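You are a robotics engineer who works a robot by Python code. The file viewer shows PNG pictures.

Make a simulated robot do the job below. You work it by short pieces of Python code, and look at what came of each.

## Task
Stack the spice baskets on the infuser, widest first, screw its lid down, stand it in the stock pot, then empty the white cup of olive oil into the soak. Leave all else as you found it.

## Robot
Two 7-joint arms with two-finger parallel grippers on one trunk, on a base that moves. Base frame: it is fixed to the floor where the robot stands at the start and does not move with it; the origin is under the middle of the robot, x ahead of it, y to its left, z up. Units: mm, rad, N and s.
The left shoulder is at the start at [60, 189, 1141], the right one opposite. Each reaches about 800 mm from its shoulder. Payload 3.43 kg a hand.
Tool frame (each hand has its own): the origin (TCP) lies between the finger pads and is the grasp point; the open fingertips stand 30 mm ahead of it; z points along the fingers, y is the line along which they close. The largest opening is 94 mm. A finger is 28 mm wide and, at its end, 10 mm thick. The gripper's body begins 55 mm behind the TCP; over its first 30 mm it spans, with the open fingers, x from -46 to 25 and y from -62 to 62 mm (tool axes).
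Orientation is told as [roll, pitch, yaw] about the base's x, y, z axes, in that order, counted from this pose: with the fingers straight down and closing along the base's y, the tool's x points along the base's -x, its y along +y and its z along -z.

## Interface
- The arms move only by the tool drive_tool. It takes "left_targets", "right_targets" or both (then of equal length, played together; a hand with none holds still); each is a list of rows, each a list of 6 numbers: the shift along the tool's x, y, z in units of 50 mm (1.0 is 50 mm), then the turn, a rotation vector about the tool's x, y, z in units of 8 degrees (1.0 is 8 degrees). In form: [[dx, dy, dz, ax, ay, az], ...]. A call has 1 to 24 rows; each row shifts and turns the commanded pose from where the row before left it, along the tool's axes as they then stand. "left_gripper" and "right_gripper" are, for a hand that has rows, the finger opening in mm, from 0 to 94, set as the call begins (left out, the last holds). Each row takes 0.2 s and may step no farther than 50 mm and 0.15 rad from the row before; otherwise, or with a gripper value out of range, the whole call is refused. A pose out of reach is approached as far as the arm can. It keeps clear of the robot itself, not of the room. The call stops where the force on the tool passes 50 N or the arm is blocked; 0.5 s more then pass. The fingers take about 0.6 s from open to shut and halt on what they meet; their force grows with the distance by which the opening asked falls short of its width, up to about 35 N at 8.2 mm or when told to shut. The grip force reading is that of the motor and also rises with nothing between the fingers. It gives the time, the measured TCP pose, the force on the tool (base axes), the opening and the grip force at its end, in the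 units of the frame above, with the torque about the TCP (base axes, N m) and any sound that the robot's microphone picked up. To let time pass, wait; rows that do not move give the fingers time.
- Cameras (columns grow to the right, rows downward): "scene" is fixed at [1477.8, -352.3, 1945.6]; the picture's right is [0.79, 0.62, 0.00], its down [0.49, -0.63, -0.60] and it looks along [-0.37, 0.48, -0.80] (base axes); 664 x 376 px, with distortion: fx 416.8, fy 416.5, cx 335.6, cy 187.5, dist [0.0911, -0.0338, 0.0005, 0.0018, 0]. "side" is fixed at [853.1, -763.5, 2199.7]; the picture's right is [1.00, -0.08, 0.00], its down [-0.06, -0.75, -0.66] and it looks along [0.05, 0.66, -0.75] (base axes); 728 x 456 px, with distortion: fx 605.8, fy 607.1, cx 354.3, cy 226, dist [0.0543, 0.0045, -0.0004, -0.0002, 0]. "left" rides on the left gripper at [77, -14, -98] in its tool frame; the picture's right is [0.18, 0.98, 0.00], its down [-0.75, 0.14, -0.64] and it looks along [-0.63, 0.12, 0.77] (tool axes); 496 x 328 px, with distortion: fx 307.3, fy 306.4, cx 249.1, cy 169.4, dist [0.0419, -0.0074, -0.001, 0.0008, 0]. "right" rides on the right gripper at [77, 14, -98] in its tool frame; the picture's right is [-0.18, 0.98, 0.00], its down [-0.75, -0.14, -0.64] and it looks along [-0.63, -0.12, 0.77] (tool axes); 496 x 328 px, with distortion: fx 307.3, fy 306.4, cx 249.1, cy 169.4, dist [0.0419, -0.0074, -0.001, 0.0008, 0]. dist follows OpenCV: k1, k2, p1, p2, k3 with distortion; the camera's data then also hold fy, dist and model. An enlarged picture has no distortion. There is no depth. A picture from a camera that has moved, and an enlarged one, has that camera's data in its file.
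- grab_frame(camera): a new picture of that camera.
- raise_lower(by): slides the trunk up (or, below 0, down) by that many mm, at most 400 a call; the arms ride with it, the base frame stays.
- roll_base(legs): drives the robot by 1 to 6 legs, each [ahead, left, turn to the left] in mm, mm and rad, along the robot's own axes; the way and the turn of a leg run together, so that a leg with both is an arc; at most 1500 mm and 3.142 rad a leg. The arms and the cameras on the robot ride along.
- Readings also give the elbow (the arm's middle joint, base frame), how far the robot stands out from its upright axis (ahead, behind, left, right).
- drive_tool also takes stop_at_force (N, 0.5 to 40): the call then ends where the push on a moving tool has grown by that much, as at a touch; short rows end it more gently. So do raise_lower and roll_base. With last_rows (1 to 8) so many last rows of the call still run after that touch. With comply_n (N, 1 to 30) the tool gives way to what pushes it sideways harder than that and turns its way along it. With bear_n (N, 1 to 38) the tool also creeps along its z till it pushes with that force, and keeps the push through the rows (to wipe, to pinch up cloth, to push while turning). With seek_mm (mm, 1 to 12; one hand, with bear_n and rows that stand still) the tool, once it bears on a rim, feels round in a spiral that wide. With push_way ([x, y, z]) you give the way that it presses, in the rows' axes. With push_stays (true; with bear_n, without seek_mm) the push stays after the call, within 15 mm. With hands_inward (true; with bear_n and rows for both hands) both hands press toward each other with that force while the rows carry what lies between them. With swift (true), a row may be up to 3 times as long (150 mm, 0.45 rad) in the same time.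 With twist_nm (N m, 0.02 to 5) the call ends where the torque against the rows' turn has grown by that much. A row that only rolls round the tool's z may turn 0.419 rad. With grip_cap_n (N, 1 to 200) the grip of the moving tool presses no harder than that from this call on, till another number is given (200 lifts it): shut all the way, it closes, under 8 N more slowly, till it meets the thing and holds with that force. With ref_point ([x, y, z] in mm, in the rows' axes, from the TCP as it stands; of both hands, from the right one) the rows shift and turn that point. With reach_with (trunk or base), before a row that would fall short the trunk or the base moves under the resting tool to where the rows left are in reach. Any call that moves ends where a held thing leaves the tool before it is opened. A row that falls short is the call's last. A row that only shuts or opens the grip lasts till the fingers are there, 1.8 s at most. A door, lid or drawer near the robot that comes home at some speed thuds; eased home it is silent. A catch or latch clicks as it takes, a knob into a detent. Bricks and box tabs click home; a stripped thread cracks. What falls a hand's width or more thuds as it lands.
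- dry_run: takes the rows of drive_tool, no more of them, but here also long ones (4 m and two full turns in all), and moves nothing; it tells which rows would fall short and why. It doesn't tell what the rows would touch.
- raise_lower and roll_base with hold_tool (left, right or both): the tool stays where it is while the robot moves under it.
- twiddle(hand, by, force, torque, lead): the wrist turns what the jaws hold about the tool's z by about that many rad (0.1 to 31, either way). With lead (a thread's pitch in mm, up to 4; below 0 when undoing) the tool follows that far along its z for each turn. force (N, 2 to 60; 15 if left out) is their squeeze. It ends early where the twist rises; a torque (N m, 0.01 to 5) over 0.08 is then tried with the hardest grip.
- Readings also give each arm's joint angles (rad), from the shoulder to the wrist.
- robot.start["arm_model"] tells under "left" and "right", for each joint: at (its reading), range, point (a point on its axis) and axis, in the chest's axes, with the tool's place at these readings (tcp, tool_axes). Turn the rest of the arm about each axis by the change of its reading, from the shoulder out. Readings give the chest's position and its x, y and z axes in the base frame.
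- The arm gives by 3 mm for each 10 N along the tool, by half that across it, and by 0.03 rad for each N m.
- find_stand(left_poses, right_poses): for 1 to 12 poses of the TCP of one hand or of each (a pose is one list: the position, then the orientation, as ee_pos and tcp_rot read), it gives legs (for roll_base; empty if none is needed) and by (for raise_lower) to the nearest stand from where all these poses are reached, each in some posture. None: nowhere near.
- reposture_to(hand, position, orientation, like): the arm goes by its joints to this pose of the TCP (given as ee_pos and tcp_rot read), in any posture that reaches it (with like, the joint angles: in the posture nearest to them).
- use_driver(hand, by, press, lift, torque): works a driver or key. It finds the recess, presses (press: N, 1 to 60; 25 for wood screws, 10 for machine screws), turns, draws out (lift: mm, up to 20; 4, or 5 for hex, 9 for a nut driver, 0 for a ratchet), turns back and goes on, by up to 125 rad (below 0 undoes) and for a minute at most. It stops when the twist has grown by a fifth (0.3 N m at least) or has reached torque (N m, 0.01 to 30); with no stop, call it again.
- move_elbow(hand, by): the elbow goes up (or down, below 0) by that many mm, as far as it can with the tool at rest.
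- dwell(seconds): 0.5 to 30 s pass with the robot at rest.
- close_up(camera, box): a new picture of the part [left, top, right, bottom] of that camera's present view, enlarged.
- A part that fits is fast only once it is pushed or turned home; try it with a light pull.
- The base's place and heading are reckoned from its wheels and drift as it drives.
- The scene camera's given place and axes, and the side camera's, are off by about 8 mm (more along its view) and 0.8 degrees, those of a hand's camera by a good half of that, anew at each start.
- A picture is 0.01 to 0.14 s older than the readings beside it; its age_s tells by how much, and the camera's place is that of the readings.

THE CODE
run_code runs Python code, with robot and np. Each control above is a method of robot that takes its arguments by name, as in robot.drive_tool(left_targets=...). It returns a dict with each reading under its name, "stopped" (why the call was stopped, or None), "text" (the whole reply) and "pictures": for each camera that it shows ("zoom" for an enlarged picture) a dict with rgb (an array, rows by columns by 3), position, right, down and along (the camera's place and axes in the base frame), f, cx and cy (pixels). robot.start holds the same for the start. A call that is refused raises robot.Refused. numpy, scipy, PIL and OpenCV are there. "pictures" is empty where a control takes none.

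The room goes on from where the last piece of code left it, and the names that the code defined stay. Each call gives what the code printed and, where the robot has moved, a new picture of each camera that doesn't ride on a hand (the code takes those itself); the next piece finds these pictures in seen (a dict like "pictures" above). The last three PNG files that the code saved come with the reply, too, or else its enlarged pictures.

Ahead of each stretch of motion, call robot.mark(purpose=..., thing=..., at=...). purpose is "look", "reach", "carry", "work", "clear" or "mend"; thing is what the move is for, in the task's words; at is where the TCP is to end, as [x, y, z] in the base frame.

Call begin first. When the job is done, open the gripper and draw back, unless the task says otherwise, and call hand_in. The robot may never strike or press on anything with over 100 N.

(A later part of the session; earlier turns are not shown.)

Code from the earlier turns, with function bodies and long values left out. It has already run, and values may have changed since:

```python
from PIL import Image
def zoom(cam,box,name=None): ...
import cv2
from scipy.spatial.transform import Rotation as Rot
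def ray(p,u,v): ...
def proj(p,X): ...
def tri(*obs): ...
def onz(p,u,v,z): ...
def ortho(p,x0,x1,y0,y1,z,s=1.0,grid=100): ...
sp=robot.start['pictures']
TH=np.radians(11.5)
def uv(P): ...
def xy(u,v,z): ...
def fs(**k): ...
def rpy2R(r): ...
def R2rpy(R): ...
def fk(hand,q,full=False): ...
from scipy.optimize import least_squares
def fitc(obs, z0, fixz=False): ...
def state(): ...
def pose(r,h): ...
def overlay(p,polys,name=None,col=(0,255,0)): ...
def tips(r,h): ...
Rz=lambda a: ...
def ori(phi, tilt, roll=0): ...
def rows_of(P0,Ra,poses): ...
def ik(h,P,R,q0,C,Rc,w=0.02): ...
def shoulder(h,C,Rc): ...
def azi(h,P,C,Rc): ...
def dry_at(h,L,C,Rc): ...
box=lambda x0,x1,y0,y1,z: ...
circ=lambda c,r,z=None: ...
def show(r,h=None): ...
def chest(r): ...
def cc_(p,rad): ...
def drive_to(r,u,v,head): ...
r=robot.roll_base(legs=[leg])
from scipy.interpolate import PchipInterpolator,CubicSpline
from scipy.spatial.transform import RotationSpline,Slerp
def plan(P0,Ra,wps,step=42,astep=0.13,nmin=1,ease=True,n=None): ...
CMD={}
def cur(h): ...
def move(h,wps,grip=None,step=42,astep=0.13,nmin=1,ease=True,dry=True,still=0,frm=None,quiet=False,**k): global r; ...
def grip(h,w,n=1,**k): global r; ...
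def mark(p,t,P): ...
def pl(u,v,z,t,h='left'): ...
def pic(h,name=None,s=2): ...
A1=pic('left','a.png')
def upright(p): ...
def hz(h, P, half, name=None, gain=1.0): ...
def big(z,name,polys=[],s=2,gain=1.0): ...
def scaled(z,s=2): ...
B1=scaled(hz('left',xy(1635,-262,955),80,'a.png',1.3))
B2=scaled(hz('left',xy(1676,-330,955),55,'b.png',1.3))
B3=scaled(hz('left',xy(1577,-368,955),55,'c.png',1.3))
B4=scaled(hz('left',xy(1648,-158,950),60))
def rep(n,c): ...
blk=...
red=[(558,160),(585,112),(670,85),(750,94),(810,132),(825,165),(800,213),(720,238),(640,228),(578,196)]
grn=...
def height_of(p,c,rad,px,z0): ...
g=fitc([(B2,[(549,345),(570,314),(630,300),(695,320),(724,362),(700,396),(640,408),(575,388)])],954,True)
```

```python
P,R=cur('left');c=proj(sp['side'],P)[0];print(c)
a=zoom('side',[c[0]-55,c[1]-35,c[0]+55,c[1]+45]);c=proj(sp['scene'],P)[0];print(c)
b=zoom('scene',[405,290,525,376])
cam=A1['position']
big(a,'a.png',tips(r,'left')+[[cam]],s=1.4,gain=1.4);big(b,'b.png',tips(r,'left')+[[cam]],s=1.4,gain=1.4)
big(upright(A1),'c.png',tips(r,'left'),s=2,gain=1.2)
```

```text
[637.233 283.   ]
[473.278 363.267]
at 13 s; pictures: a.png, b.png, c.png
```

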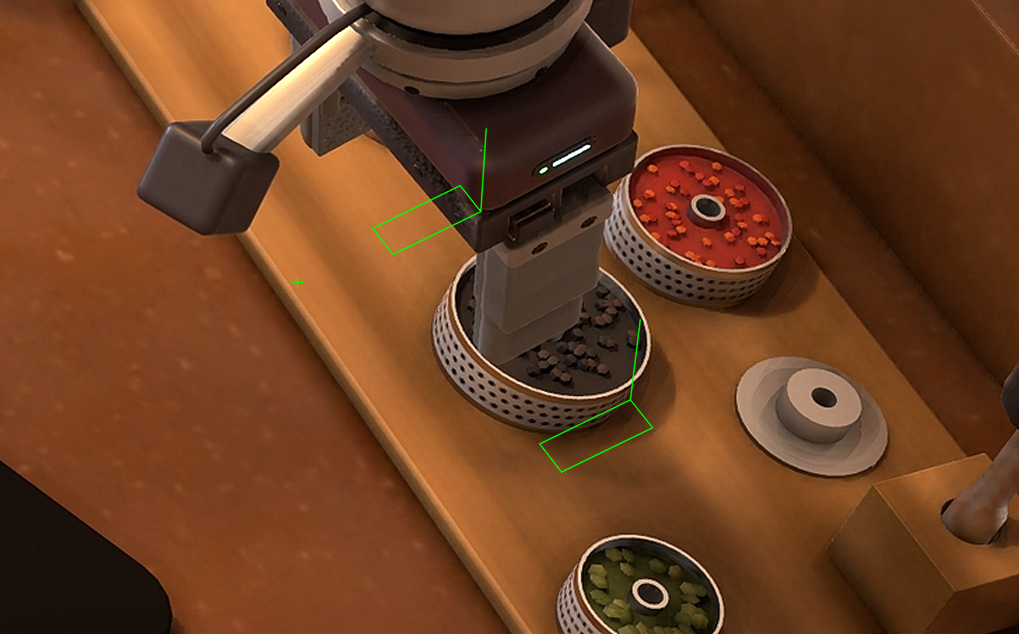

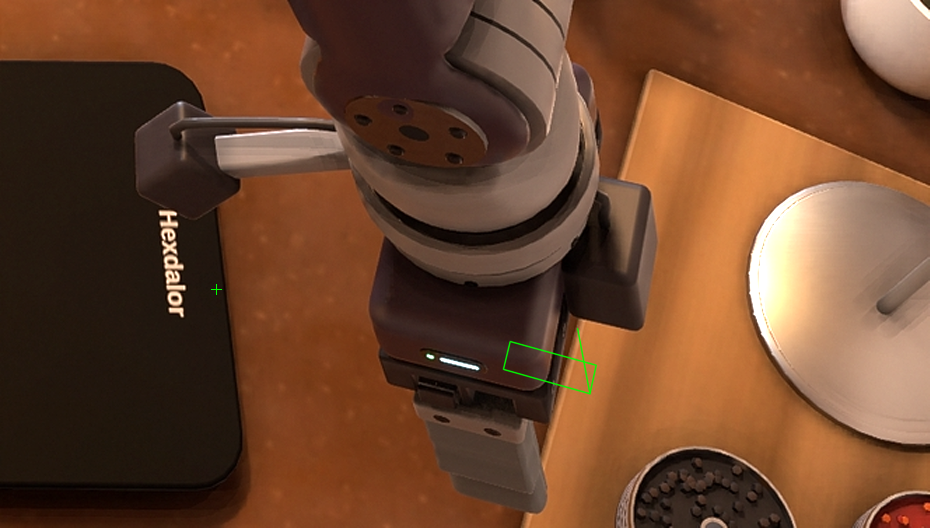

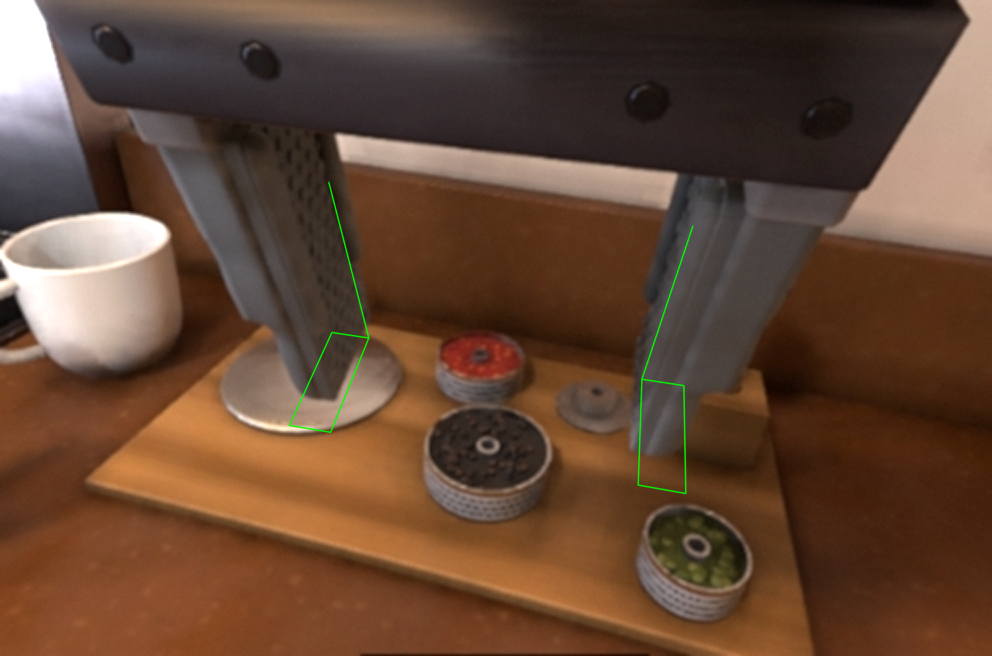

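```python
a_=scaled(a,1.4);b_=scaled(b,1.4)
w=r['left_width']/2
t1=tri((a_,490,365),(b_,455,492));print('tip corner seen',uv(t1[0]),t1[1],'reading',uv(P+R@[14,-w-9,29]))
t2=tri((a_,207,150),(b_,177,133));print('cam seen',uv(t2[0]),t2[1],'reading',uv(cam))
FL=hz('left',P+R@[0,w,15],62);FR=hz('left',P+R@[0,-w,15],62)
big(FL,'a.png',tips(r,'left'),gain=1.6);big(FR,'b.png',tips(r,'left'),gain=1.6);FL=scaled(FL);FR=scaled(FR);rF=r
print(R.T@(A1['position']-P),R.T@A1['right'],R.T@A1['along'])
```

```text
tip corner seen [1504.835 -334.43  1064.3  ] [0.3, 0.3] reading [1513.78  -363.113 1050.602]
cam seen [1383.736 -315.711 1186.5  ] [0.9, 0.9] reading [1411.195 -338.747 1146.7  ]
[ 76.322 -14.786 -95.971] [ 0.184  0.983 -0.001] [-0.63   0.119  0.767]
at 13 s; pictures: a.png, b.png
```

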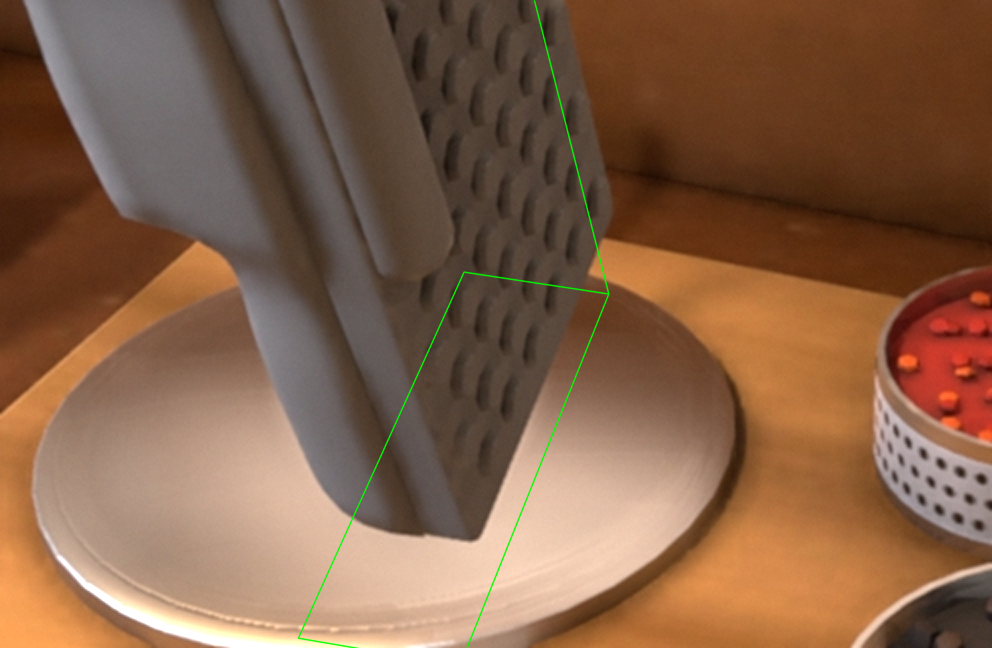

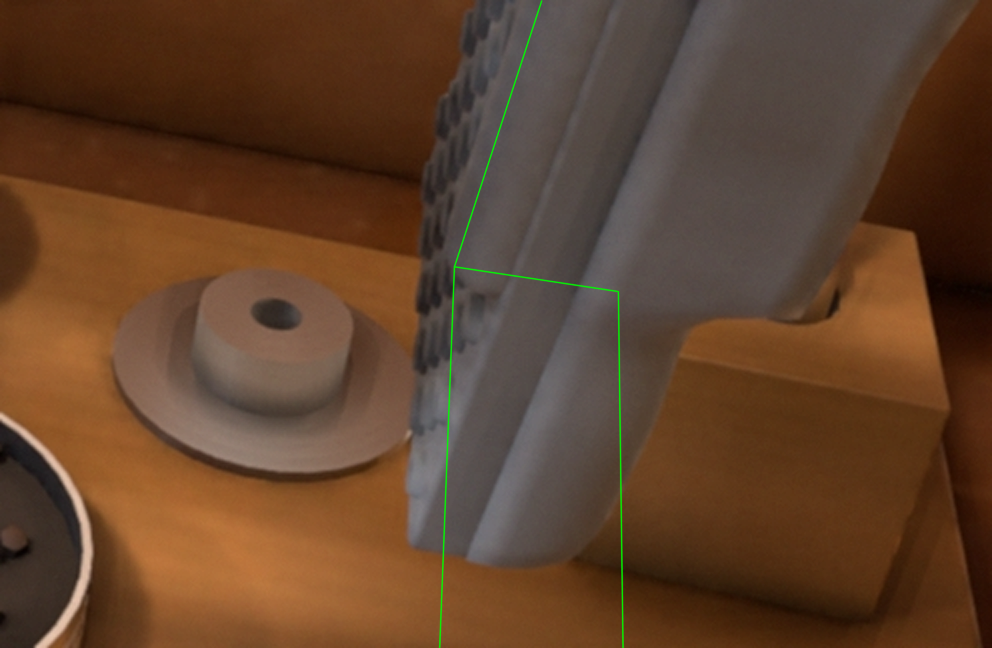

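```python
def toolray(p,u,v,P,R):
    o,d=ray(p,u,v);return R.T@(o-P),R.T@d
def pair(pa,a,pb,b,sep,P,R):
    o1,d1=toolray(pa,*a,P,R);o2,d2=toolray(pb,*b,P,R)
    t=np.linalg.lstsq(np.stack([d1,-d2],1),np.array([0,sep,0])-(o1-o2),rcond=None)[0]
    return o1+t[0]*d1,o2+t[1]*d2
print(pair(FL,(480,540),FR,(409,546),69.9,P,R))
for a__ in [(480,540),(612,205),(590,270),(560,10),(425,535)]:
    o,d=toolray(FL,*a__,P,R);print(o+d*(w-o[1])/d[1])
# start picture, 94 open
P0_,R0_=pose(robot.start,'left');L0=sp['left']
print(pair(L0,(360,131),L0,(153,97),93.9,P0_,R0_))
U1=scaled(upright(A1));print(pair(U1,(335,399),U1,(633,452),69.9,P,R))
print('screws',pair(U1,(112,43),U1,(828,118),80,P,R),pair(U1,(258,60),U1,(647,100),44,P,R))
```

```text
(array([ 5.473, 36.809, 30.249]), array([  5.677, -33.09 ,  30.363]))
[ 8.026 34.95  25.7  ]
[-17.348  34.95   24.878]
[-12.451  34.95   25.604]
[-16.732  34.95    6.252]
[12.52  34.95  18.138]
(array([ 8.371, 50.515, 23.78 ]), array([  8.305, -43.385,  23.743]))
(array([ 6.163, 36.356, 28.598]), array([  6.915, -33.534,  29.017]))
screws (array([ 14.386,  41.975, -60.321]), array([ 14.586, -38.023, -59.977])) (array([ 14.344,  24.116, -60.213]), array([ 14.397, -19.883, -60.122]))
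at 13 s; pictures: none, as the robot has not moved
```

```python
move('left',[pl(1612,-205,1035,25)],grip=50)
A2=pic('left','a.png');rA2=r
D1=scaled(hz('left',xy(1665,-192,965),105,'b.png',1.2))
D2=scaled(hz('left',xy(1660,-290,950),100,'c.png',1.3))
```

```text
t 14.9 stopped None
left uv [1614.1 -207.1 1035.4] tilt 24.9 F [-0.2, 0.7, 0.6] T [-0.02, 0.0, 0.01] w 50.0 g 0.0 q [ 1.8   0.95  0.31  1.19  0.01  0.25 -0.01]
  | left joints allow a turn about the tool's z of: [2.967, -2.967]
  rows 6 err [ 2.1 -2.1  0.4] deg 0.22
at 15 s; pictures: scene, side, a.png, b.png, c.png
```

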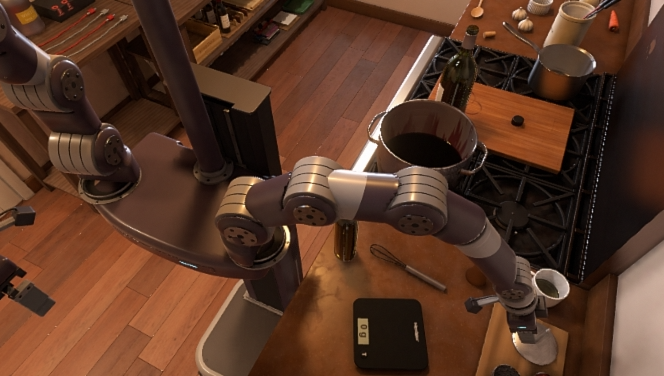

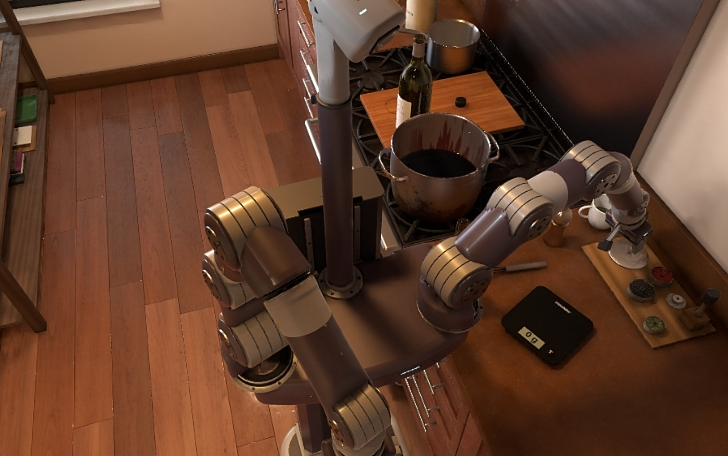

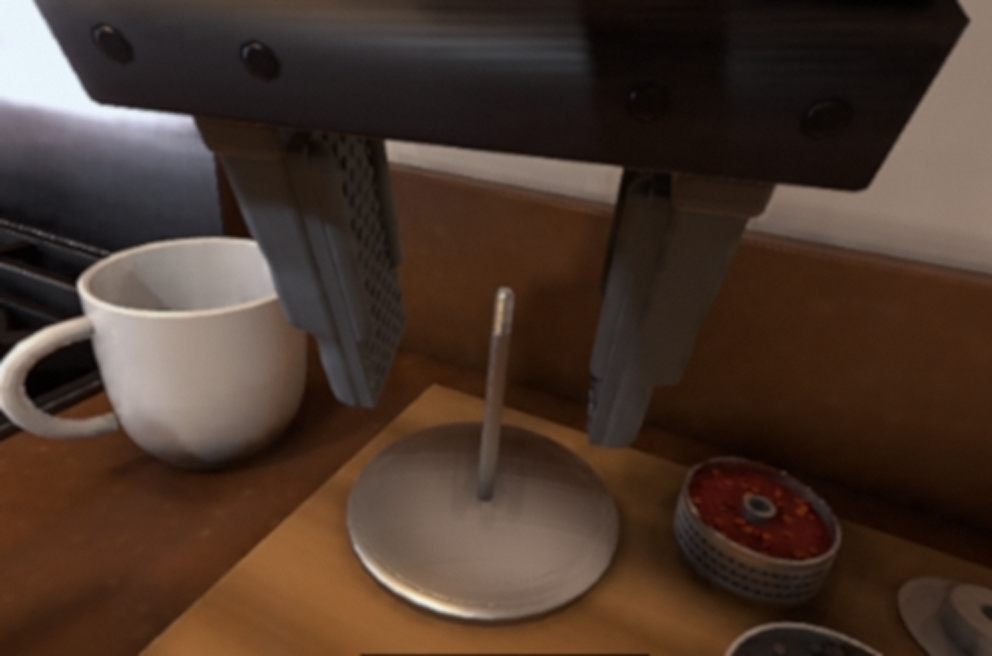

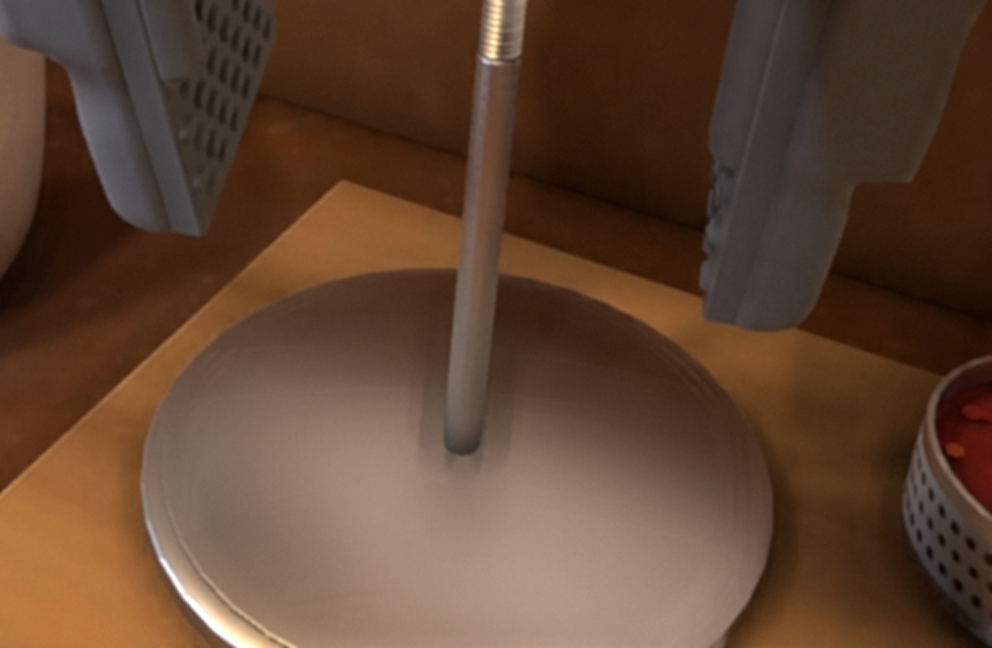

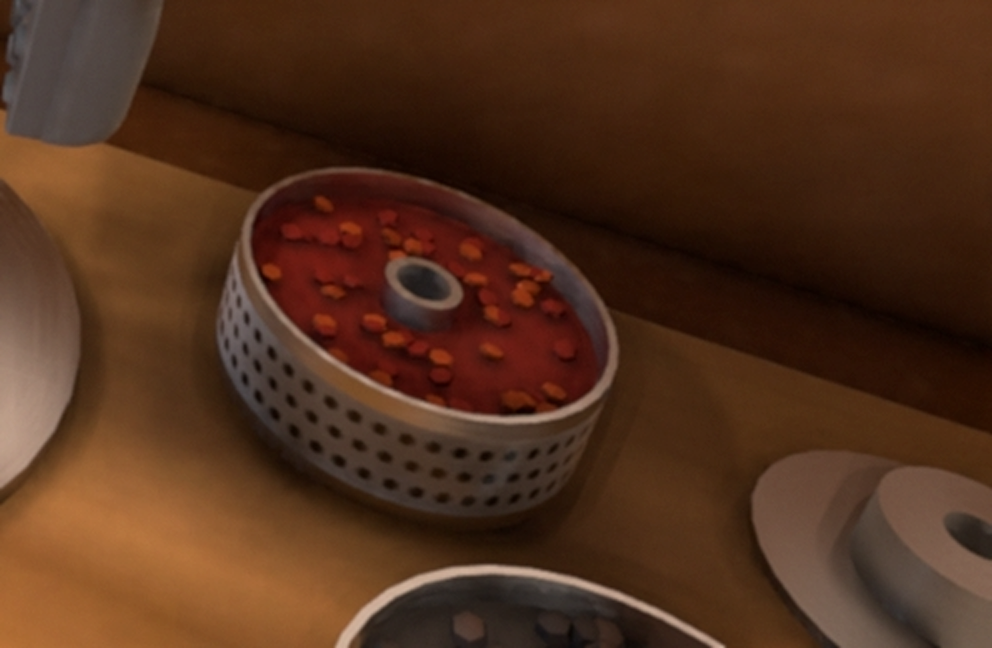

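```python
def T(n,*o):
    X,e=tri(*o);print(n,uv(X).round(1),e);return X
T('red hub',(B1,692,157),(D2,423,282));T('lid hole',(B2,638,353),(D2,975,537));T('red grain',(B1,637,115),(D2,323,204));T('red grain2',(B1,581,164),(D2,271,272));T('red grain3',(B1,734,198),(D2,492,351))
T('board corner',(FL,199,242),(D1,343,180))
d=fitc([(B1,[(447,205),(425,150),(370,110),(410,285),(300,358),(130,388),(20,375)]),(D1,[(142,480),(165,395),(240,318),(350,275),(450,268),(560,285),(680,350),(750,430),(773,510),(760,590)])],936);rep('disc',d)
d=fitc([(B1,red),(D2,[(243,232),(265,188),(335,167),(430,183),(520,229),(590,290),(617,350),(595,403),(520,423),(410,399),(310,345),(258,288)])],950);rep('red',d)
D3=scaled(hz('left',xy(1668,-192,1005),45,'a.png',1.2))
P,R=cur('left')
print(pair(D1,(204,236),D1,(704,319),50,P,R))
```

```text
red hub [1708.2 -277.2  942.4] [0.5, 0.5]
lid hole [1702.4 -347.6  934.5] [0.6, 0.6]
red grain [1722.7 -262.4  940.2] [0.4, 0.4]
red grain2 [1702.4 -256.7  940.2] [0.5, 0.5]
red grain3 [1701.3 -287.3  939.6] [0.4, 0.4]
board corner [1676.2 -160.3  965.6] [6.3, 6.3]
disc [1678.3 -184.3  928.7] d 99.6 res 1.61
red [1708.6 -277.1  942.1] d 51.8 res 2.00
(array([ 8.284, 28.149, 27.361]), array([  8.281, -21.851,  27.359]))
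at 15 s; pictures: a.png
```

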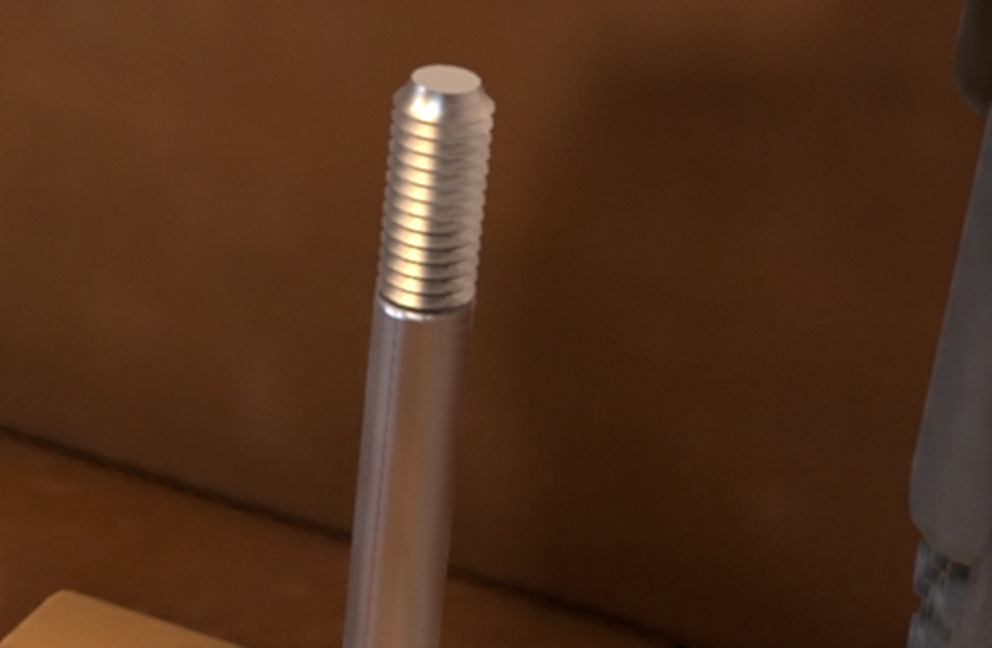

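```python
def corr(p,x,dv=None):
    # picture with the mounting error x (camera axes: turn rad, shift mm) put right
    q=dict(p);M=np.stack([p['right'],p['down'],p['along']],1);u_,_,vt=np.linalg.svd(M);M=u_@vt
    M2=M@Rot.from_rotvec(x[:3]).as_matrix();pos=p['position']+M@x[3:6]
    if dv is not None: M2=Rot.from_rotvec(dv[:3]).as_matrix()@M2;pos=pos+dv[3:]
    q['right'],q['down'],q['along']=M2.T;q['position']=pos;return q
def nrm(p,px):
    px=np.array(px,float).reshape(-1,2)
    if p.get('dist') is not None:
        K=np.array([[p['f'],0,p['cx']],[0,p['fy'],p['cy']],[0,0,1]]);return cv2.undistortPoints(px[:,None],K,np.array(p['dist']))[:,0]
    return (px-[p['cx'],p['cy']])/p['f']
def ncam(p,X):
    X=np.atleast_2d(X)-p['position'];z=X@p['along'];return np.stack([X@p['right']/z,X@p['down']/z],1)
def circ_res(p,c,rad,n):
    d=n[:,:1]*p['right']+n[:,1:]*p['down']+p['along'];Q=p['position']+d*((c[2]-p['position'][2])/d[:,2])[:,None]
    e=Q-c;e[:,2]=0;e/=np.linalg.norm(e,axis=1)[:,None];X=c+e*rad;t=np.stack([-e[:,1],e[:,0],0*e[:,0]],1)
    a=ncam(p,X);b=ncam(p,X+t*.1)-a;b/=np.linalg.norm(b,axis=1)[:,None]
    return (n-a)[:,0]*b[:,1]-(n-a)[:,1]*b[:,0]
OBS=[];PTS={};DIA={}
def addp(name,view,p,px,init=None):
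    OBS.append(('p',name,view,p,nrm(p,px)))
    if init is not None: PTS[name]=np.array(init,float)
def addc(name,view,p,px,init=None,dia=None):
    OBS.append(('c',name,view,p,nrm(p,px)))
    if init is not None: PTS[name]=np.array(init,float)
    if dia is not None: DIA[name]=dia
TOOL=[]  # (picture, pose, pixel, tool point function)
def ba(extra=None,verbose=True):
    names=list(PTS);cn=list(DIA);views=sorted({o[2] for o in OBS})
    def un(x):
        i=6;pt={n:x[i+3*k:i+3*k+3] for k,n in enumerate(names)};i+=3*len(names)
        di={n:x[i+k] for k,n in enumerate(cn)};i+=len(cn)
        dv={v:x[i+6*k:i+6*k+6] for k,v in enumerate(views)};i+=6*len(views)
        return x[:6],pt,di,dv,x[i:]
    def f(x,parts=False):
        cx,pt,di,dv,ex=un(x);o=[]
        for kind,n,v,p,nn in OBS:
            q=corr(p,cx,dv[v])
            o.append((ncam(q,pt[n])-nn).ravel()/0.0012 if kind=='p' else circ_res(q,pt[n],di[n]/2,nn)/0.0015)
        if parts: return o
        for p,(P,R),px,s,w in TOOL:
            o.append((ncam(corr(p,cx),P+R@[ex[0],s*(w/2+ex[2]),ex[1]])-nrm(p,px)).ravel()/0.002)
        o+=[cx[:3]/0.008,cx[3:]/4,(ex-[11,28,0.5])/[2.5,2,1]]+[np.r_[dv[v][:3]/0.002,dv[v][3:]/0.7] for v in views]
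        o+=[np.array([(di[n]-DIA[n][0])/DIA[n][1] for n in cn])]
        if extra: o.append(np.array(extra(pt,di)))
        return np.concatenate(o)
    x0=np.r_[np.zeros(6),np.concatenate([PTS[n] for n in names]),[DIA[n][0] for n in cn],np.zeros(6*len(views)),[11,28,.5]]
    s=least_squares(f,x0,x_scale='jac',loss='soft_l1',f_scale=2);cx,pt,di,dv,ex=un(s.x)
    if verbose:
        sd=np.sqrt(np.diag(np.linalg.inv(s.jac.T@s.jac)))
        print('cam deg',np.degrees(cx[:3]).round(2),'mm',cx[3:].round(1),'+-',np.degrees(sd[:3]).round(2),sd[3:6].round(1),'pad',ex.round(1),'cost',round(s.cost,1),len(s.fun))
        for k,n in enumerate(names): print(n,uv(pt[n]).round(1),sd[6+3*k:9+3*k].round(1),round(di[n],1) if n in di else '')
        print({v:(np.degrees(dv[v][:3]).round(2).tolist(),dv[v][3:].round(1).tolist()) for v in views})
        print([(o[1],o[2],round(float(np.abs(e).max()),1)) for o,e in zip(OBS,f(s.x,True))])
    return cx,pt,di
addc('red',1,B1,red,xy(1700,-279,948),(49.8,.7));addc('red',2,D2,[(243,232),(265,188),(335,167),(430,183),(520,229),(590,290),(617,350),(595,403),(520,423),(410,399),(310,345),(258,288)])
addp('red',1,B1,(692,157));addp('red',2,D2,(423,282))
addc('black',1,B1,blk,xy(1625,-300,948),(58.5,.7));addp('black',1,B1,(714,439));addc('black',2,D2,[(337,645),(375,597),(430,572),(490,565),(570,577),(650,607),(720,644)])
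addc('green',1,B3,grn,xy(1595,-392,948),(40.4,.6));addp('green',1,B3,(775,278))
addp('lid',1,B2,(638,353),xy(1695,-347,942));addp('lid',2,D2,(975,537))
for n,a1,a2 in [('g1',(637,115),(323,204)),('g2',(581,164),(271,272)),('g3',(734,198),(492,351))]:
    addp(n,1,B1,a1,tri((B1,*a1),(D2,*a2))[0]);addp(n,2,D2,a2)
addp('corner',1,FL,(199,242),xy(1720,-130,930));
OBS.pop();PTS.pop('corner')
addc('disc',1,B1,[(452,205),(428,150),(370,110)],xy(1672,-188,934),(98.3,1));addc('disc',2,D1,[(142,480),(165,395),(240,318),(350,275),(450,268),(560,285),(680,350),(750,430),(773,510)])
addc('disc',1,FL,[(33,480),(60,395),(140,330),(235,289),(600,278),(690,335),(738,420)])
addp('foot',2,D1,(462,442),xy(1672,-188,936));addp('top',2,D3,(446,79),xy(1672,-188,1015))
PF=pose(rF,'left');P2=pose(rA2,'left')
TOOL+=[(FL,PF,(480,540),1,69.9),(FR,PF,(409,546),-1,69.9),(D1,P2,(204,236),1,50),(D1,P2,(704,319),-1,50)]
ex1=lambda pt,di:[(pt['red'][2]-pt['black'][2])/.3,(pt['red'][2]-pt['green'][2])/.3,*((pt['foot']-pt['disc'])[:2]/.3),*((pt['top']-pt['foot'])[:2]/.3),(pt['top'][2]-pt['foot'][2]-79)/2]
CX,pt,di=ba(ex1)
```

```text
cam deg [-0.26  0.35 -0.33] mm [ 0.8  0.9 -7.1] +- [0.26 0.3  0.2 ] [1.  2.1 3.6] pad [10.1 28.3  0.7] cost 39.0 140
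red [1695.3 -282.4  948.9] [3.4 1.9 3.1] 50.2
black [1621.7 -303.6  948.8] [3.2 1.7 3.1] 59.1
green [1590.3 -397.3  948.9] [3.3 1.7 3.1] 41.2
lid [1689.8 -351.   941.4] [3.6 1.9 3.2] 
g1 [1708.8 -268.   947.1] [3.7 2.  3.3] 
g2 [1689.3 -262.4  946.9] [3.6 1.9 3.3] 
g3 [1688.5 -292.2  946.4] [3.6 1.9 3.2] 
disc [1668.3 -191.3  932.7] [3.4 2.1 3.2] 98.5
foot [1668.3 -191.2  934.9] [3.4 2.1 3.2] 
top [1668.2 -190.8 1017.8] [3.4 2.1 2.9] 
{1: ([-0.01, 0.01, 0.05], [0.5, 0.9, -0.2]), 2: ([-0.02, -0.02, -0.05], [-0.5, -0.9, 0.2])}
[('red', 1, 0.9), ('red', 2, 1.8), ('red', 1, 0.3), ('red', 2, 0.1), ('black', 1, 1.0), ('black', 1, 0.2), ('black', 2, 0.5), ('green', 1, 1.0), ('green', 1, 0.4), ('lid', 1, 0.7), ('lid', 2, 0.4), ('g1', 1, 0.2), ('g1', 2, 0.1), ('g2', 1, 0.1), ('g2', 2, 0.1), ('g3', 1, 0.3), ('g3', 2, 0.2), ('disc', 1, 1.3), ('disc', 2, 1.0), ('disc', 1, 1.8), ('foot', 2, 0.6), ('top', 2, 0.8)]
at 15 s; pictures: none, as the robot has not moved
```

```python
move('left',[pl(1668.3,-191.1,987,25)],grip=28,step=25)
E1=scaled(hz('left',xy(1668,-191,975),130,'a.png',1.2));rE1=r
big(corr(E1,CX),'a.png',[[pt['top']],[pt['foot']],circ(pt['disc'],di['disc']/2)],s=1,gain=1.2)
```

```text
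t 16.4 stopped None
left uv [1666.2 -188.3  987. ] tilt 25.1 F [-0.8, 0.5, -0.6] T [0.0, -0.03, 0.05] w 27.9 g 0.1 q [ 1.81  1.32  0.15  0.8   0.01  0.43 -0.02]
  | left joints allow a turn about the tool's z of: [2.967, -2.967]
  rows 5 err [-2.1  2.8  0. ] deg 0.20
at 16 s; pictures: scene, side, a.png
```

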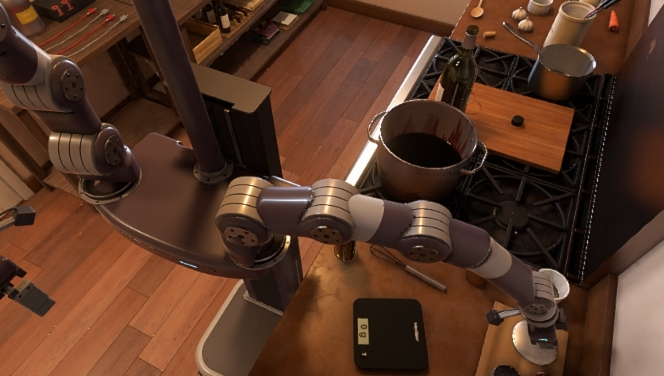

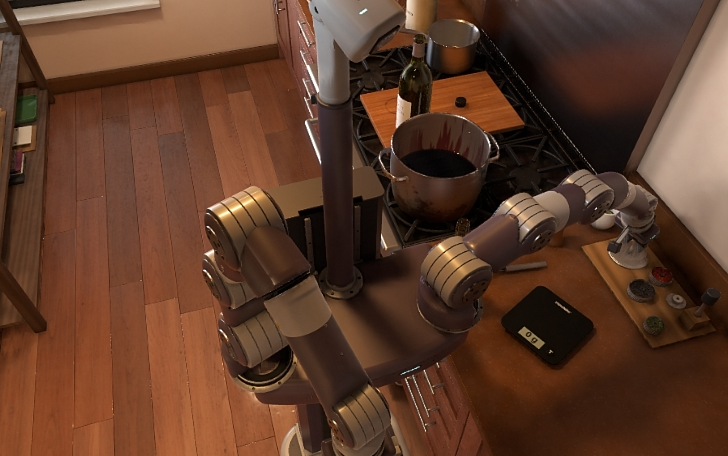

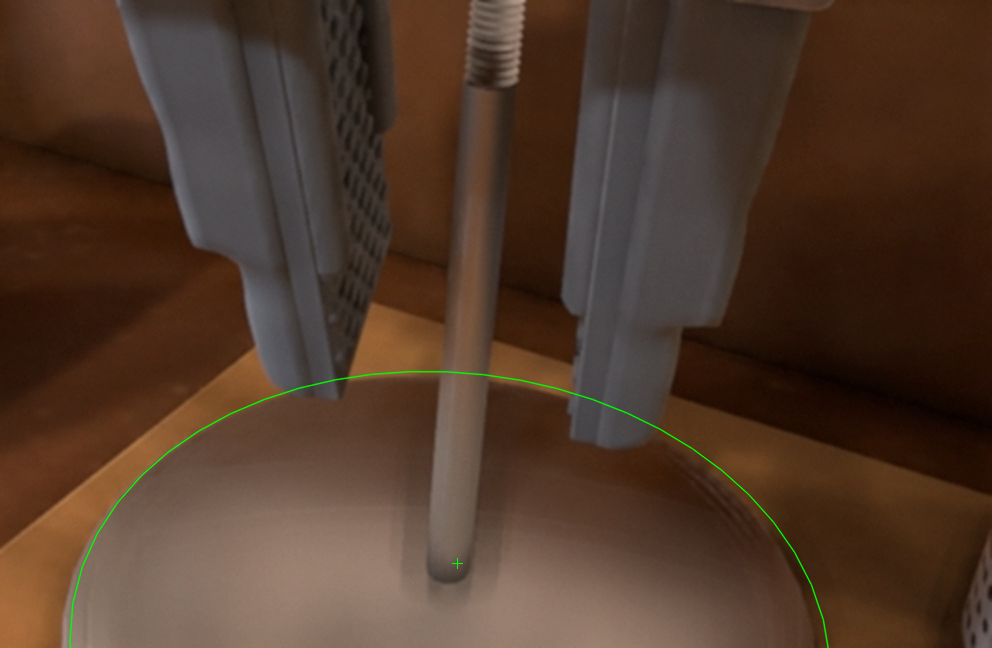

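```python
def campose(p,h='left',up=True):
    M=np.stack([p['right'],p['down'],p['along']],1)*([-1,-1,1] if up else 1);return p['position'],M
rows_=[]
for rr,p in [(robot.start,sp['left']),(rF,A1),(rA2,A2),(rE1,pic('left'))]:
    P,R=pose(rr,'left');C,Rc=chest(rr);Pk,Rk=fk('left',rr['left_joint angles'])
    print(R.T@(p['position']-P),R.T@p['right'],R.T@p['along'],'fk-read',uv(C+Rc@Pk-P).round(1),'chest',uv(C).round(1))
for i in range(2):
    g=robot.grab_frame(camera='left');print(g.keys(),g['pictures']['left']['position'],g.get('left_ee_pos'))
P,R=cur('left');print(pair(corr(E1,CX),(341,398),corr(E1,CX),(571,438),27.9+1.4,P,R))
print('post in tool',[ (lambda o,d:o+d*np.linalg.lstsq(np.stack([d,-R.T@[0,0,1]],1),R.T@(pt['top']-P)-o,rcond=None)[0][0])(*toolray(corr(E1,CX),*a__,P,R)) for a__ in [(490,90),(449,565)]])
```

```text
[ 75.797 -13.805 -97.452] [0.183 0.983 0.003] [-0.631  0.115  0.767] fk-read [-1.1  0.7  1.3] chest [   0.5    0.3 1141. ]
[ 76.322 -14.786 -95.971] [ 0.184  0.983 -0.001] [-0.63   0.119  0.767] fk-read [0.4 1.1 0.3] chest [ 864.1 -281.2 1301.5]
[ 78.188 -13.168 -97.188] [ 0.185  0.983 -0.   ] [-0.631  0.119  0.766] fk-read [-1.5  2.3  1.5] chest [ 864.5 -280.9 1301.5]
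[ 77.469 -15.189 -97.266] [ 0.184  0.983 -0.   ] [-0.63   0.118  0.768] fk-read [-0.   0.6  1.2] chest [ 864.7 -280.8 1301.5]
dict_keys(['stopped', 'text', 'taken', 'pictures']) [1575.7   86.9 1042.2] None
dict_keys(['stopped', 'text', 'taken', 'pictures']) [1575.7   86.9 1042.2] None
(array([11.356, 13.24 , 25.904]), array([ 11.451, -16.059,  25.956]))
post in tool [array([ -7.408,  -1.884, -13.019]), array([21.165, -2.404, 48.113])]
at 16 s; pictures: none, as the robot has not moved
```

```python
def cam_in_tool(h):
    s=1 if h=='left' else -1
    return np.array([77,-14.2*s,-97.3])
MC={}
for h in ['left','right']:
    s=1 if h=='left' else -1
    rt=np.array([0.184*s,0.983,0.]);al=np.array([-0.6303,0.118*s,0.7673]);al/=np.linalg.norm(al);rt-=al*(al@rt);rt/=np.linalg.norm(rt)
    MC[h]=np.stack([rt,np.cross(al,rt),al],1)
def cur(h):
    p=robot.grab_frame(camera=h)['pictures'][h];M=np.stack([p['right'],p['down'],p['along']],1)
    R=Rot.from_matrix(M@MC[h].T).as_matrix();return p['position']-R@cam_in_tool(h),R
print(uv(cur('left')[0]),uv(pose(r,'left')[0]),np.degrees(Rot.from_matrix(cur('left')[1]@pose(r,'left')[1].T).as_rotvec()))
Pg0=cur('left')
grip('left',0)
Pg=cur('left');print(uv(Pg[0]))
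mark('carry','infuser',xy(1265,-615,975))
move('left',[pl(1660,-193,1020,25),pl(1625,-205,1050,25)],step=30)
E2=scaled(hz('left',cur('left')[0]-[0,0,15],150,'a.png',1.2))
```

```text
[1666.017 -189.344  986.704] [1666.215 -188.269  987.   ] [-0.008  0.035 -0.009]
t 16.9 stopped None
left uv [1666.3 -187.1  987.2] tilt 25.1 F [-0.5, 0.4, -0.1] T [0.02, 0.0, -0.03] w 9.2 g 35.0 q [ 1.81  1.33  0.14  0.8   0.01  0.44 -0.02]
  | left joints allow a turn about the tool's z of: [2.967, -2.967]
[1665.316 -188.348  987.475]
t 18.3 stopped None
left uv [1625.7 -206.2 1049.8] tilt 25.0 F [0.0, -1.0, -3.9] T [-0.01, 0.0, -0.01] w 9.2 g 34.7 q [ 1.8   0.96  0.29  1.14 -0.01  0.32  0.01]
  | left joints allow a turn about the tool's z of: [2.967, -2.967]
  rows 5 err [ 3.2 -1.5  0. ] deg 0.22
at 18 s; pictures: scene, side, a.png
```

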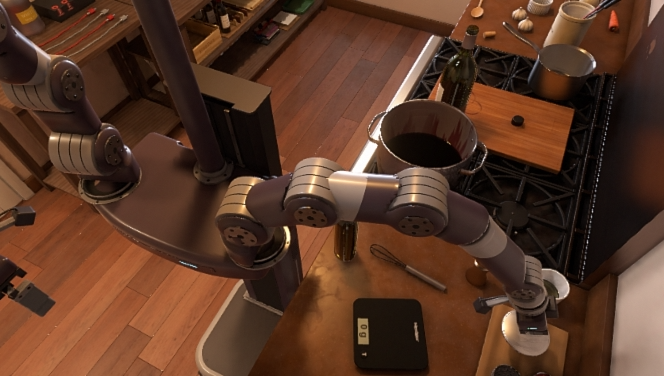

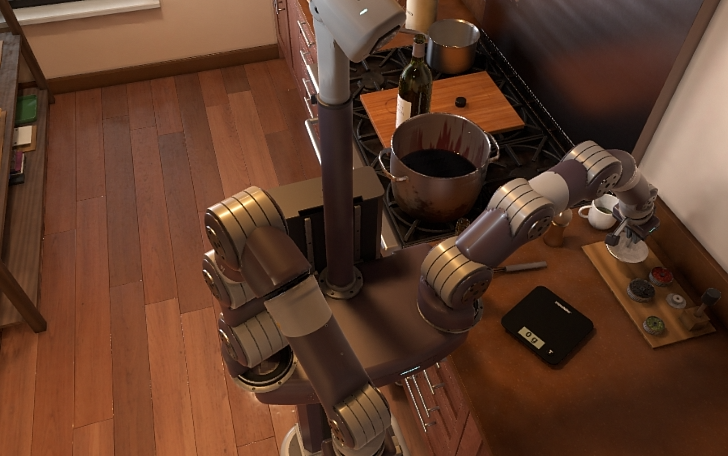

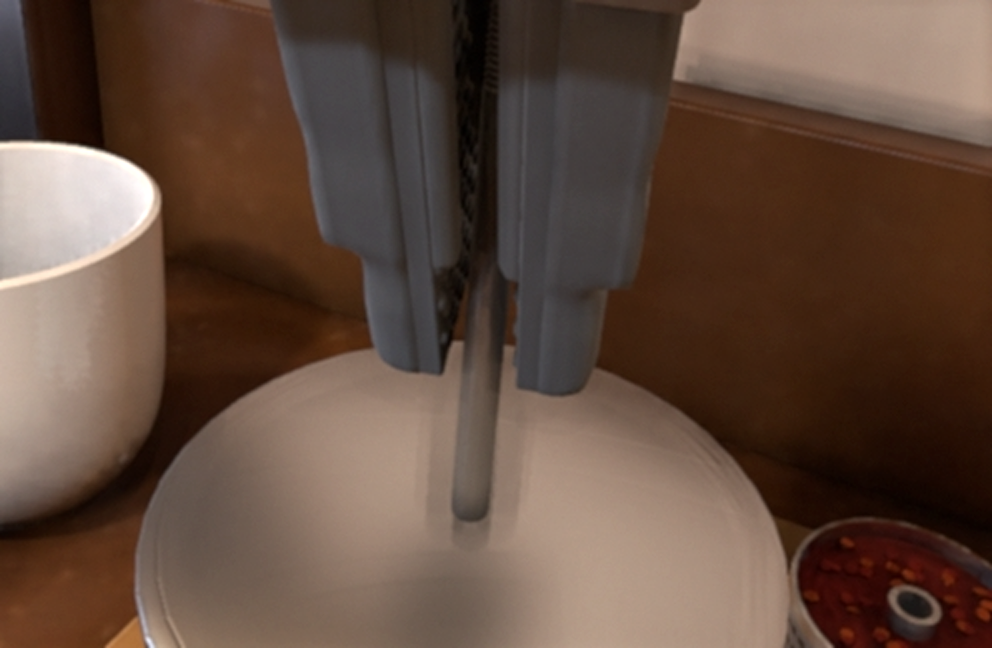

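```python
P,R=cur('left')
def ony(p,px,P,R,y=0):
    o,d=toolray(corr(p,CX),*px,P,R);return o,d
for p,px,PR in [(E1,(449,567),Pg0),(E2,(470,508),(P,R)),(E1,(490,86),Pg0),(E2,(490,91),(P,R))]:
    o,d=toolray(corr(p,CX),*px,*PR);print(d,np.degrees(np.arctan2(-d[0],d[2])).round(2))
dd=fitc([(corr(E2,CX),[(137,575),(160,480),(235,402),(330,360),(460,342),(610,372),(720,450),(778,540),(788,620)])],P[2]-54,True);rep('disc',dd);print(uv(P))
F=(1265,-615)
move('left',[pl(1500,-340,1060,25),pl(1330,-550,1040,25),pl(*F,995,25)])
```

```text
[-0.376  0.089  0.923] 22.15
[-0.376  0.093  0.922] 22.21
[-0.708  0.118  0.696] 45.48
[-0.705  0.138  0.695] 45.4
disc [1629.7 -206.8  996. ] d 97.1 res 0.76
[1628.228 -206.482 1050.021]
Traceback (most recent call last):
  File "code30", line 8, in <module>
    move('left',[pl(1500,-340,1060,25),pl(1330,-550,1040,25),pl(*F,995,25)])
    ~~~~^^^^^^^^^^^^^^^^^^^^^^^^^^^^^^^^^^^^^^^^^^^^^^^^^^^^^^^^^^^^^^^^^^^^
  File "code18", line 23, in move
    if 'every row' not in t: raise Exception(t)
                             ^^^^^^^^^^^^^^^^^^
Exception: left hand would fall short: row 14 (row 14: joint 2, 3 at its end (1 is at the shoulder); short by 40.0 mm and 0.105 rad; another posture of the arm reaches the last pose; with reach_with the robot looks for a place from which the rows are in reach)
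at 18 s; pictures: scene, side
```

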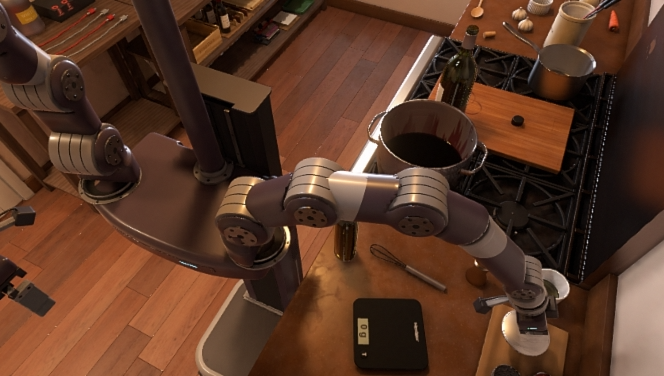

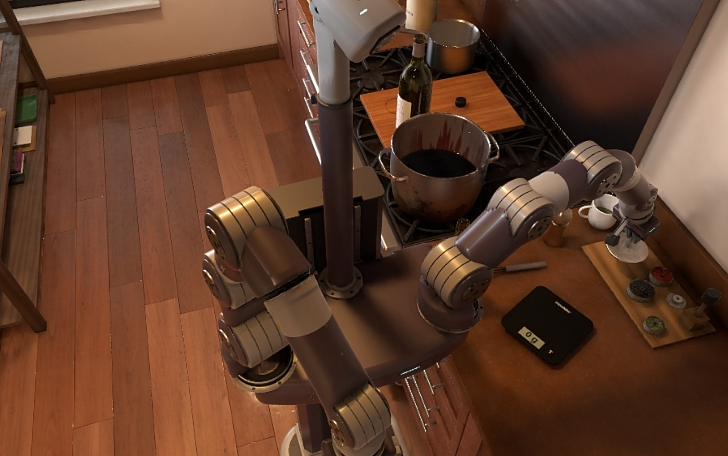

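```python
def dry(h,wps,step=42,astep=.13,frm=None,full=False):
    P0,Ra=cur(h) if frm is None else frm
    rows=rows_of(P0,Ra,plan(P0,Ra,wps,step,astep))
    d=robot.dry_run(**{h+'_targets':rows[:24]});return (len(rows),d if full else d['text'][:200])
print(dry('left',[pl(1500,-340,1060,25),pl(1330,-550,1040,25),pl(*F,995,25)],full=True))
for F_ in [(1265,-615),(1300,-630),(1300,-660)]:
  for ph in [-52,-35,-20,0,10]:
    print(F_,ph,dry('left',[(xy(1500,-340,1060),ori(13*.55+ph*.45,25)),(xy(F_[0]+50,F_[1]+55,1040),ori(ph*.88+1.5,25)),(xy(*F_,995),ori(ph,25))]))
```

```text
(16, {'stopped': None, 'text': 'left hand would fall short: row 14 (row 14: joint 2, 3 at its end (1 is at the shoulder); short by 40.0 mm and 0.105 rad; another posture of the arm reaches the last pose; with reach_with the robot looks for a place from which the rows are in reach)', 'left hand would fall short': 'row 14 (row 14: joint 2, 3 at its end (1 is at the shoulder); short by 40.0 mm and 0.105 rad; another posture of the arm reaches the last pose; with reach_with the robot looks for a place from which the rows are in reach)', 'pictures': {}})
(1265, -615) -52 (16, 'left hand would fall short: row 16 (row 16: joint 3, 5 at its end (1 is at the shoulder); short by 13.0 mm and 0.017 rad; another posture of the arm reaches the last pose; with reach_with the robot lo')
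(1265, -615) -35 (16, 'every row is in reach')
(1265, -615) -20 (16, 'every row is in reach')
(1265, -615) 0 (16, 'every row is in reach')
(1265, -615) 10 (16, 'every row is in reach')
(1300, -630) -52 (16, 'every row is in reach')
(1300, -630) -35 (16, 'every row is in reach')
(1300, -630) -20 (16, 'every row is in reach')
(1300, -630) 0 (16, 'every row is in reach')
(1300, -630) 10 (16, 'every row is in reach')
(1300, -660) -52 (16, 'every row is in reach')
(1300, -660) -35 (16, 'every row is in reach')
(1300, -660) -20 (16, 'every row is in reach')
(1300, -660) 0 (16, 'every row is in reach')
(1300, -660) 10 (16, 'every row is in reach')
at 18 s; pictures: scene, side
```

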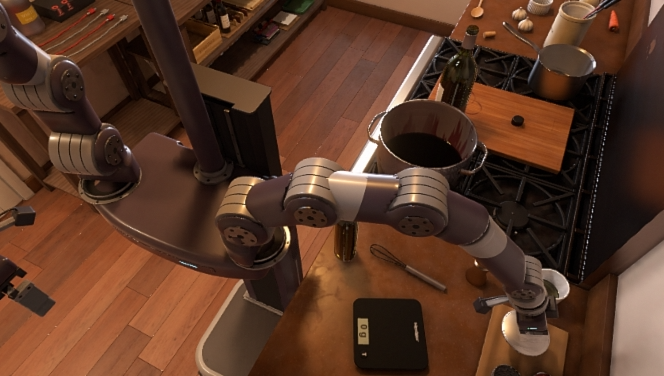

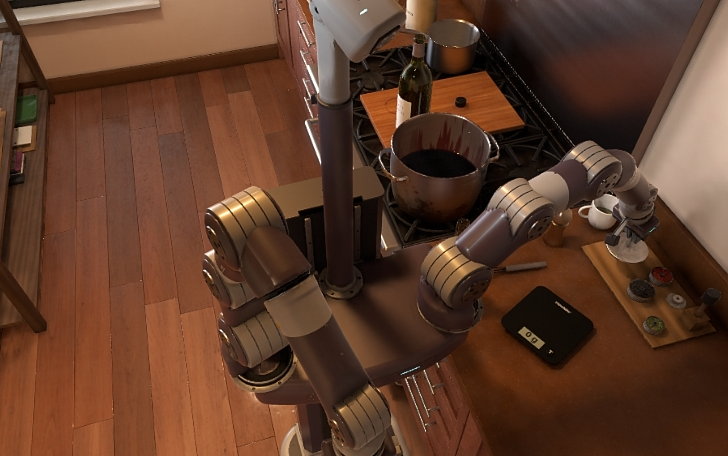

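```python
F=(1280,-630)
Pf=xy(*F,957);a=azi('right',Pf,*chest(r));d=np.array([np.cos(TH+np.radians(a)),np.sin(TH+np.radians(a)),0]);print(a,dry('right',[(Pf-130*d+[0,0,80],ori(a,45)),(Pf-20*d,ori(a,45))]))
RF=ori(-10,25)
move('left',[(xy(1500,-350,1055),ori(4,25)),(xy(1325,-580,1030),ori(-8,25)),(xy(*F,992),RF)])
E3=scaled(hz('left',cur('left')[0]-[0,0,25],200,'a.png',1.2));print(uv(cur('left')[0]))
```

```text
-25.49184512759547 (17, "right hand would fall short: row 8, 9, 10, 11, 12, 13, 14, 15, 16, 17 (row 8: the arm would meet the robot's body; short by 7.0 mm and 0.017 rad; another posture of the arm reaches the last pose; with")
t 22.7 stopped None
left uv [1277.5 -629.   992.8] tilt 24.7 F [-0.7, 0.8, -2.9] T [-0.02, 0.0, 0.0] w 9.2 g 34.6 q [ 0.48  0.11  1.51  1.15 -1.31  0.35  2.16]
  | left joints allow a turn about the tool's z of: [6.109, -1.047]
  rows 16 err [-2.3  0.5  2.1] deg 0.29
[1277.712 -629.506  994.126]
at 23 s; pictures: scene, side, a.png
```

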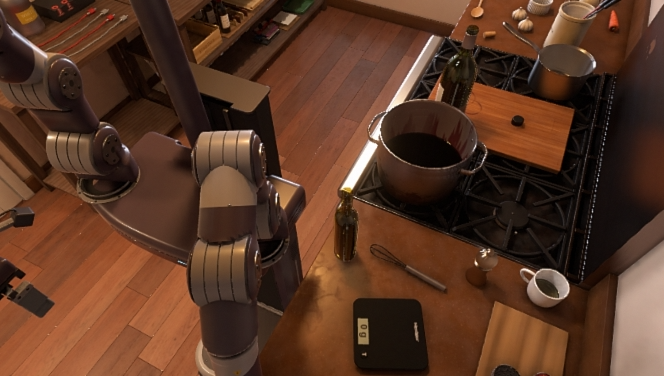

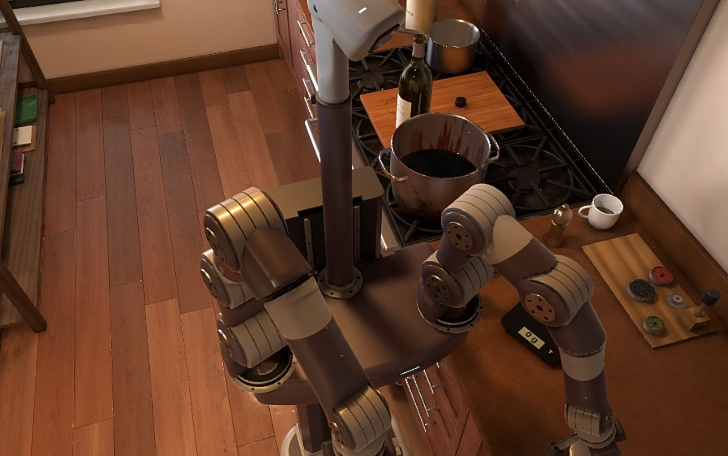

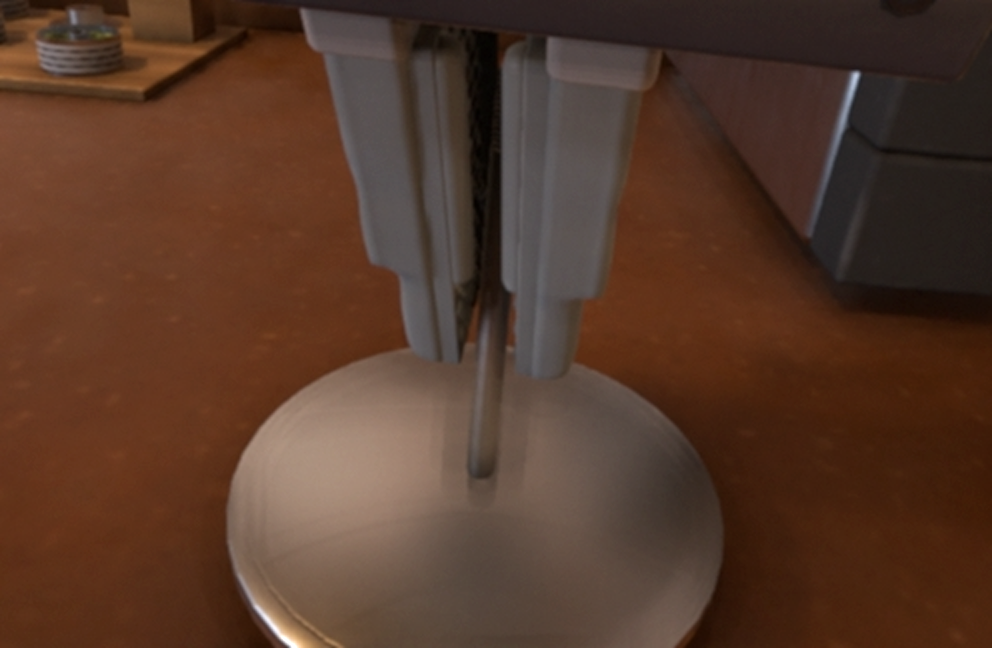

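```python
def dirv(a): return np.array([np.cos(TH+np.radians(a)),np.sin(TH+np.radians(a)),0])
for F_ in [(1280,-630),(1260,-650),(1240,-660)]:
  Pf=xy(*F_,957);a=azi('right',Pf,*chest(r))
  for da,t in [(0,45),(15,45),(30,45),(0,35)]:
    d=dirv(a+da)
    for via in [(950,-740,1190)]:
        print(F_,round(a),da,t,dry('right',[pl(*via,22,'right'),(Pf-150*d+[0,0,80],ori(a+da,t)),(Pf-70*d+[0,0,10],ori(a+da,t))]))
```

```text
(1280, -630) -25 0 45 (18, 'every row is in reach')
(1280, -630) -25 15 45 (18, 'every row is in reach')
(1280, -630) -25 30 45 (20, 'every row is in reach')
(1280, -630) -25 0 35 (18, 'every row is in reach')
(1260, -650) -28 0 45 (18, 'every row is in reach')
(1260, -650) -28 15 45 (18, 'every row is in reach')
(1260, -650) -28 30 45 (19, 'every row is in reach')
(1260, -650) -28 0 35 (18, 'every row is in reach')
(1240, -660) -29 0 45 (18, 'every row is in reach')
(1240, -660) -29 15 45 (17, 'every row is in reach')
(1240, -660) -29 30 45 (19, 'every row is in reach')
(1240, -660) -29 0 35 (18, 'every row is in reach')
at 23 s; pictures: scene, side
```

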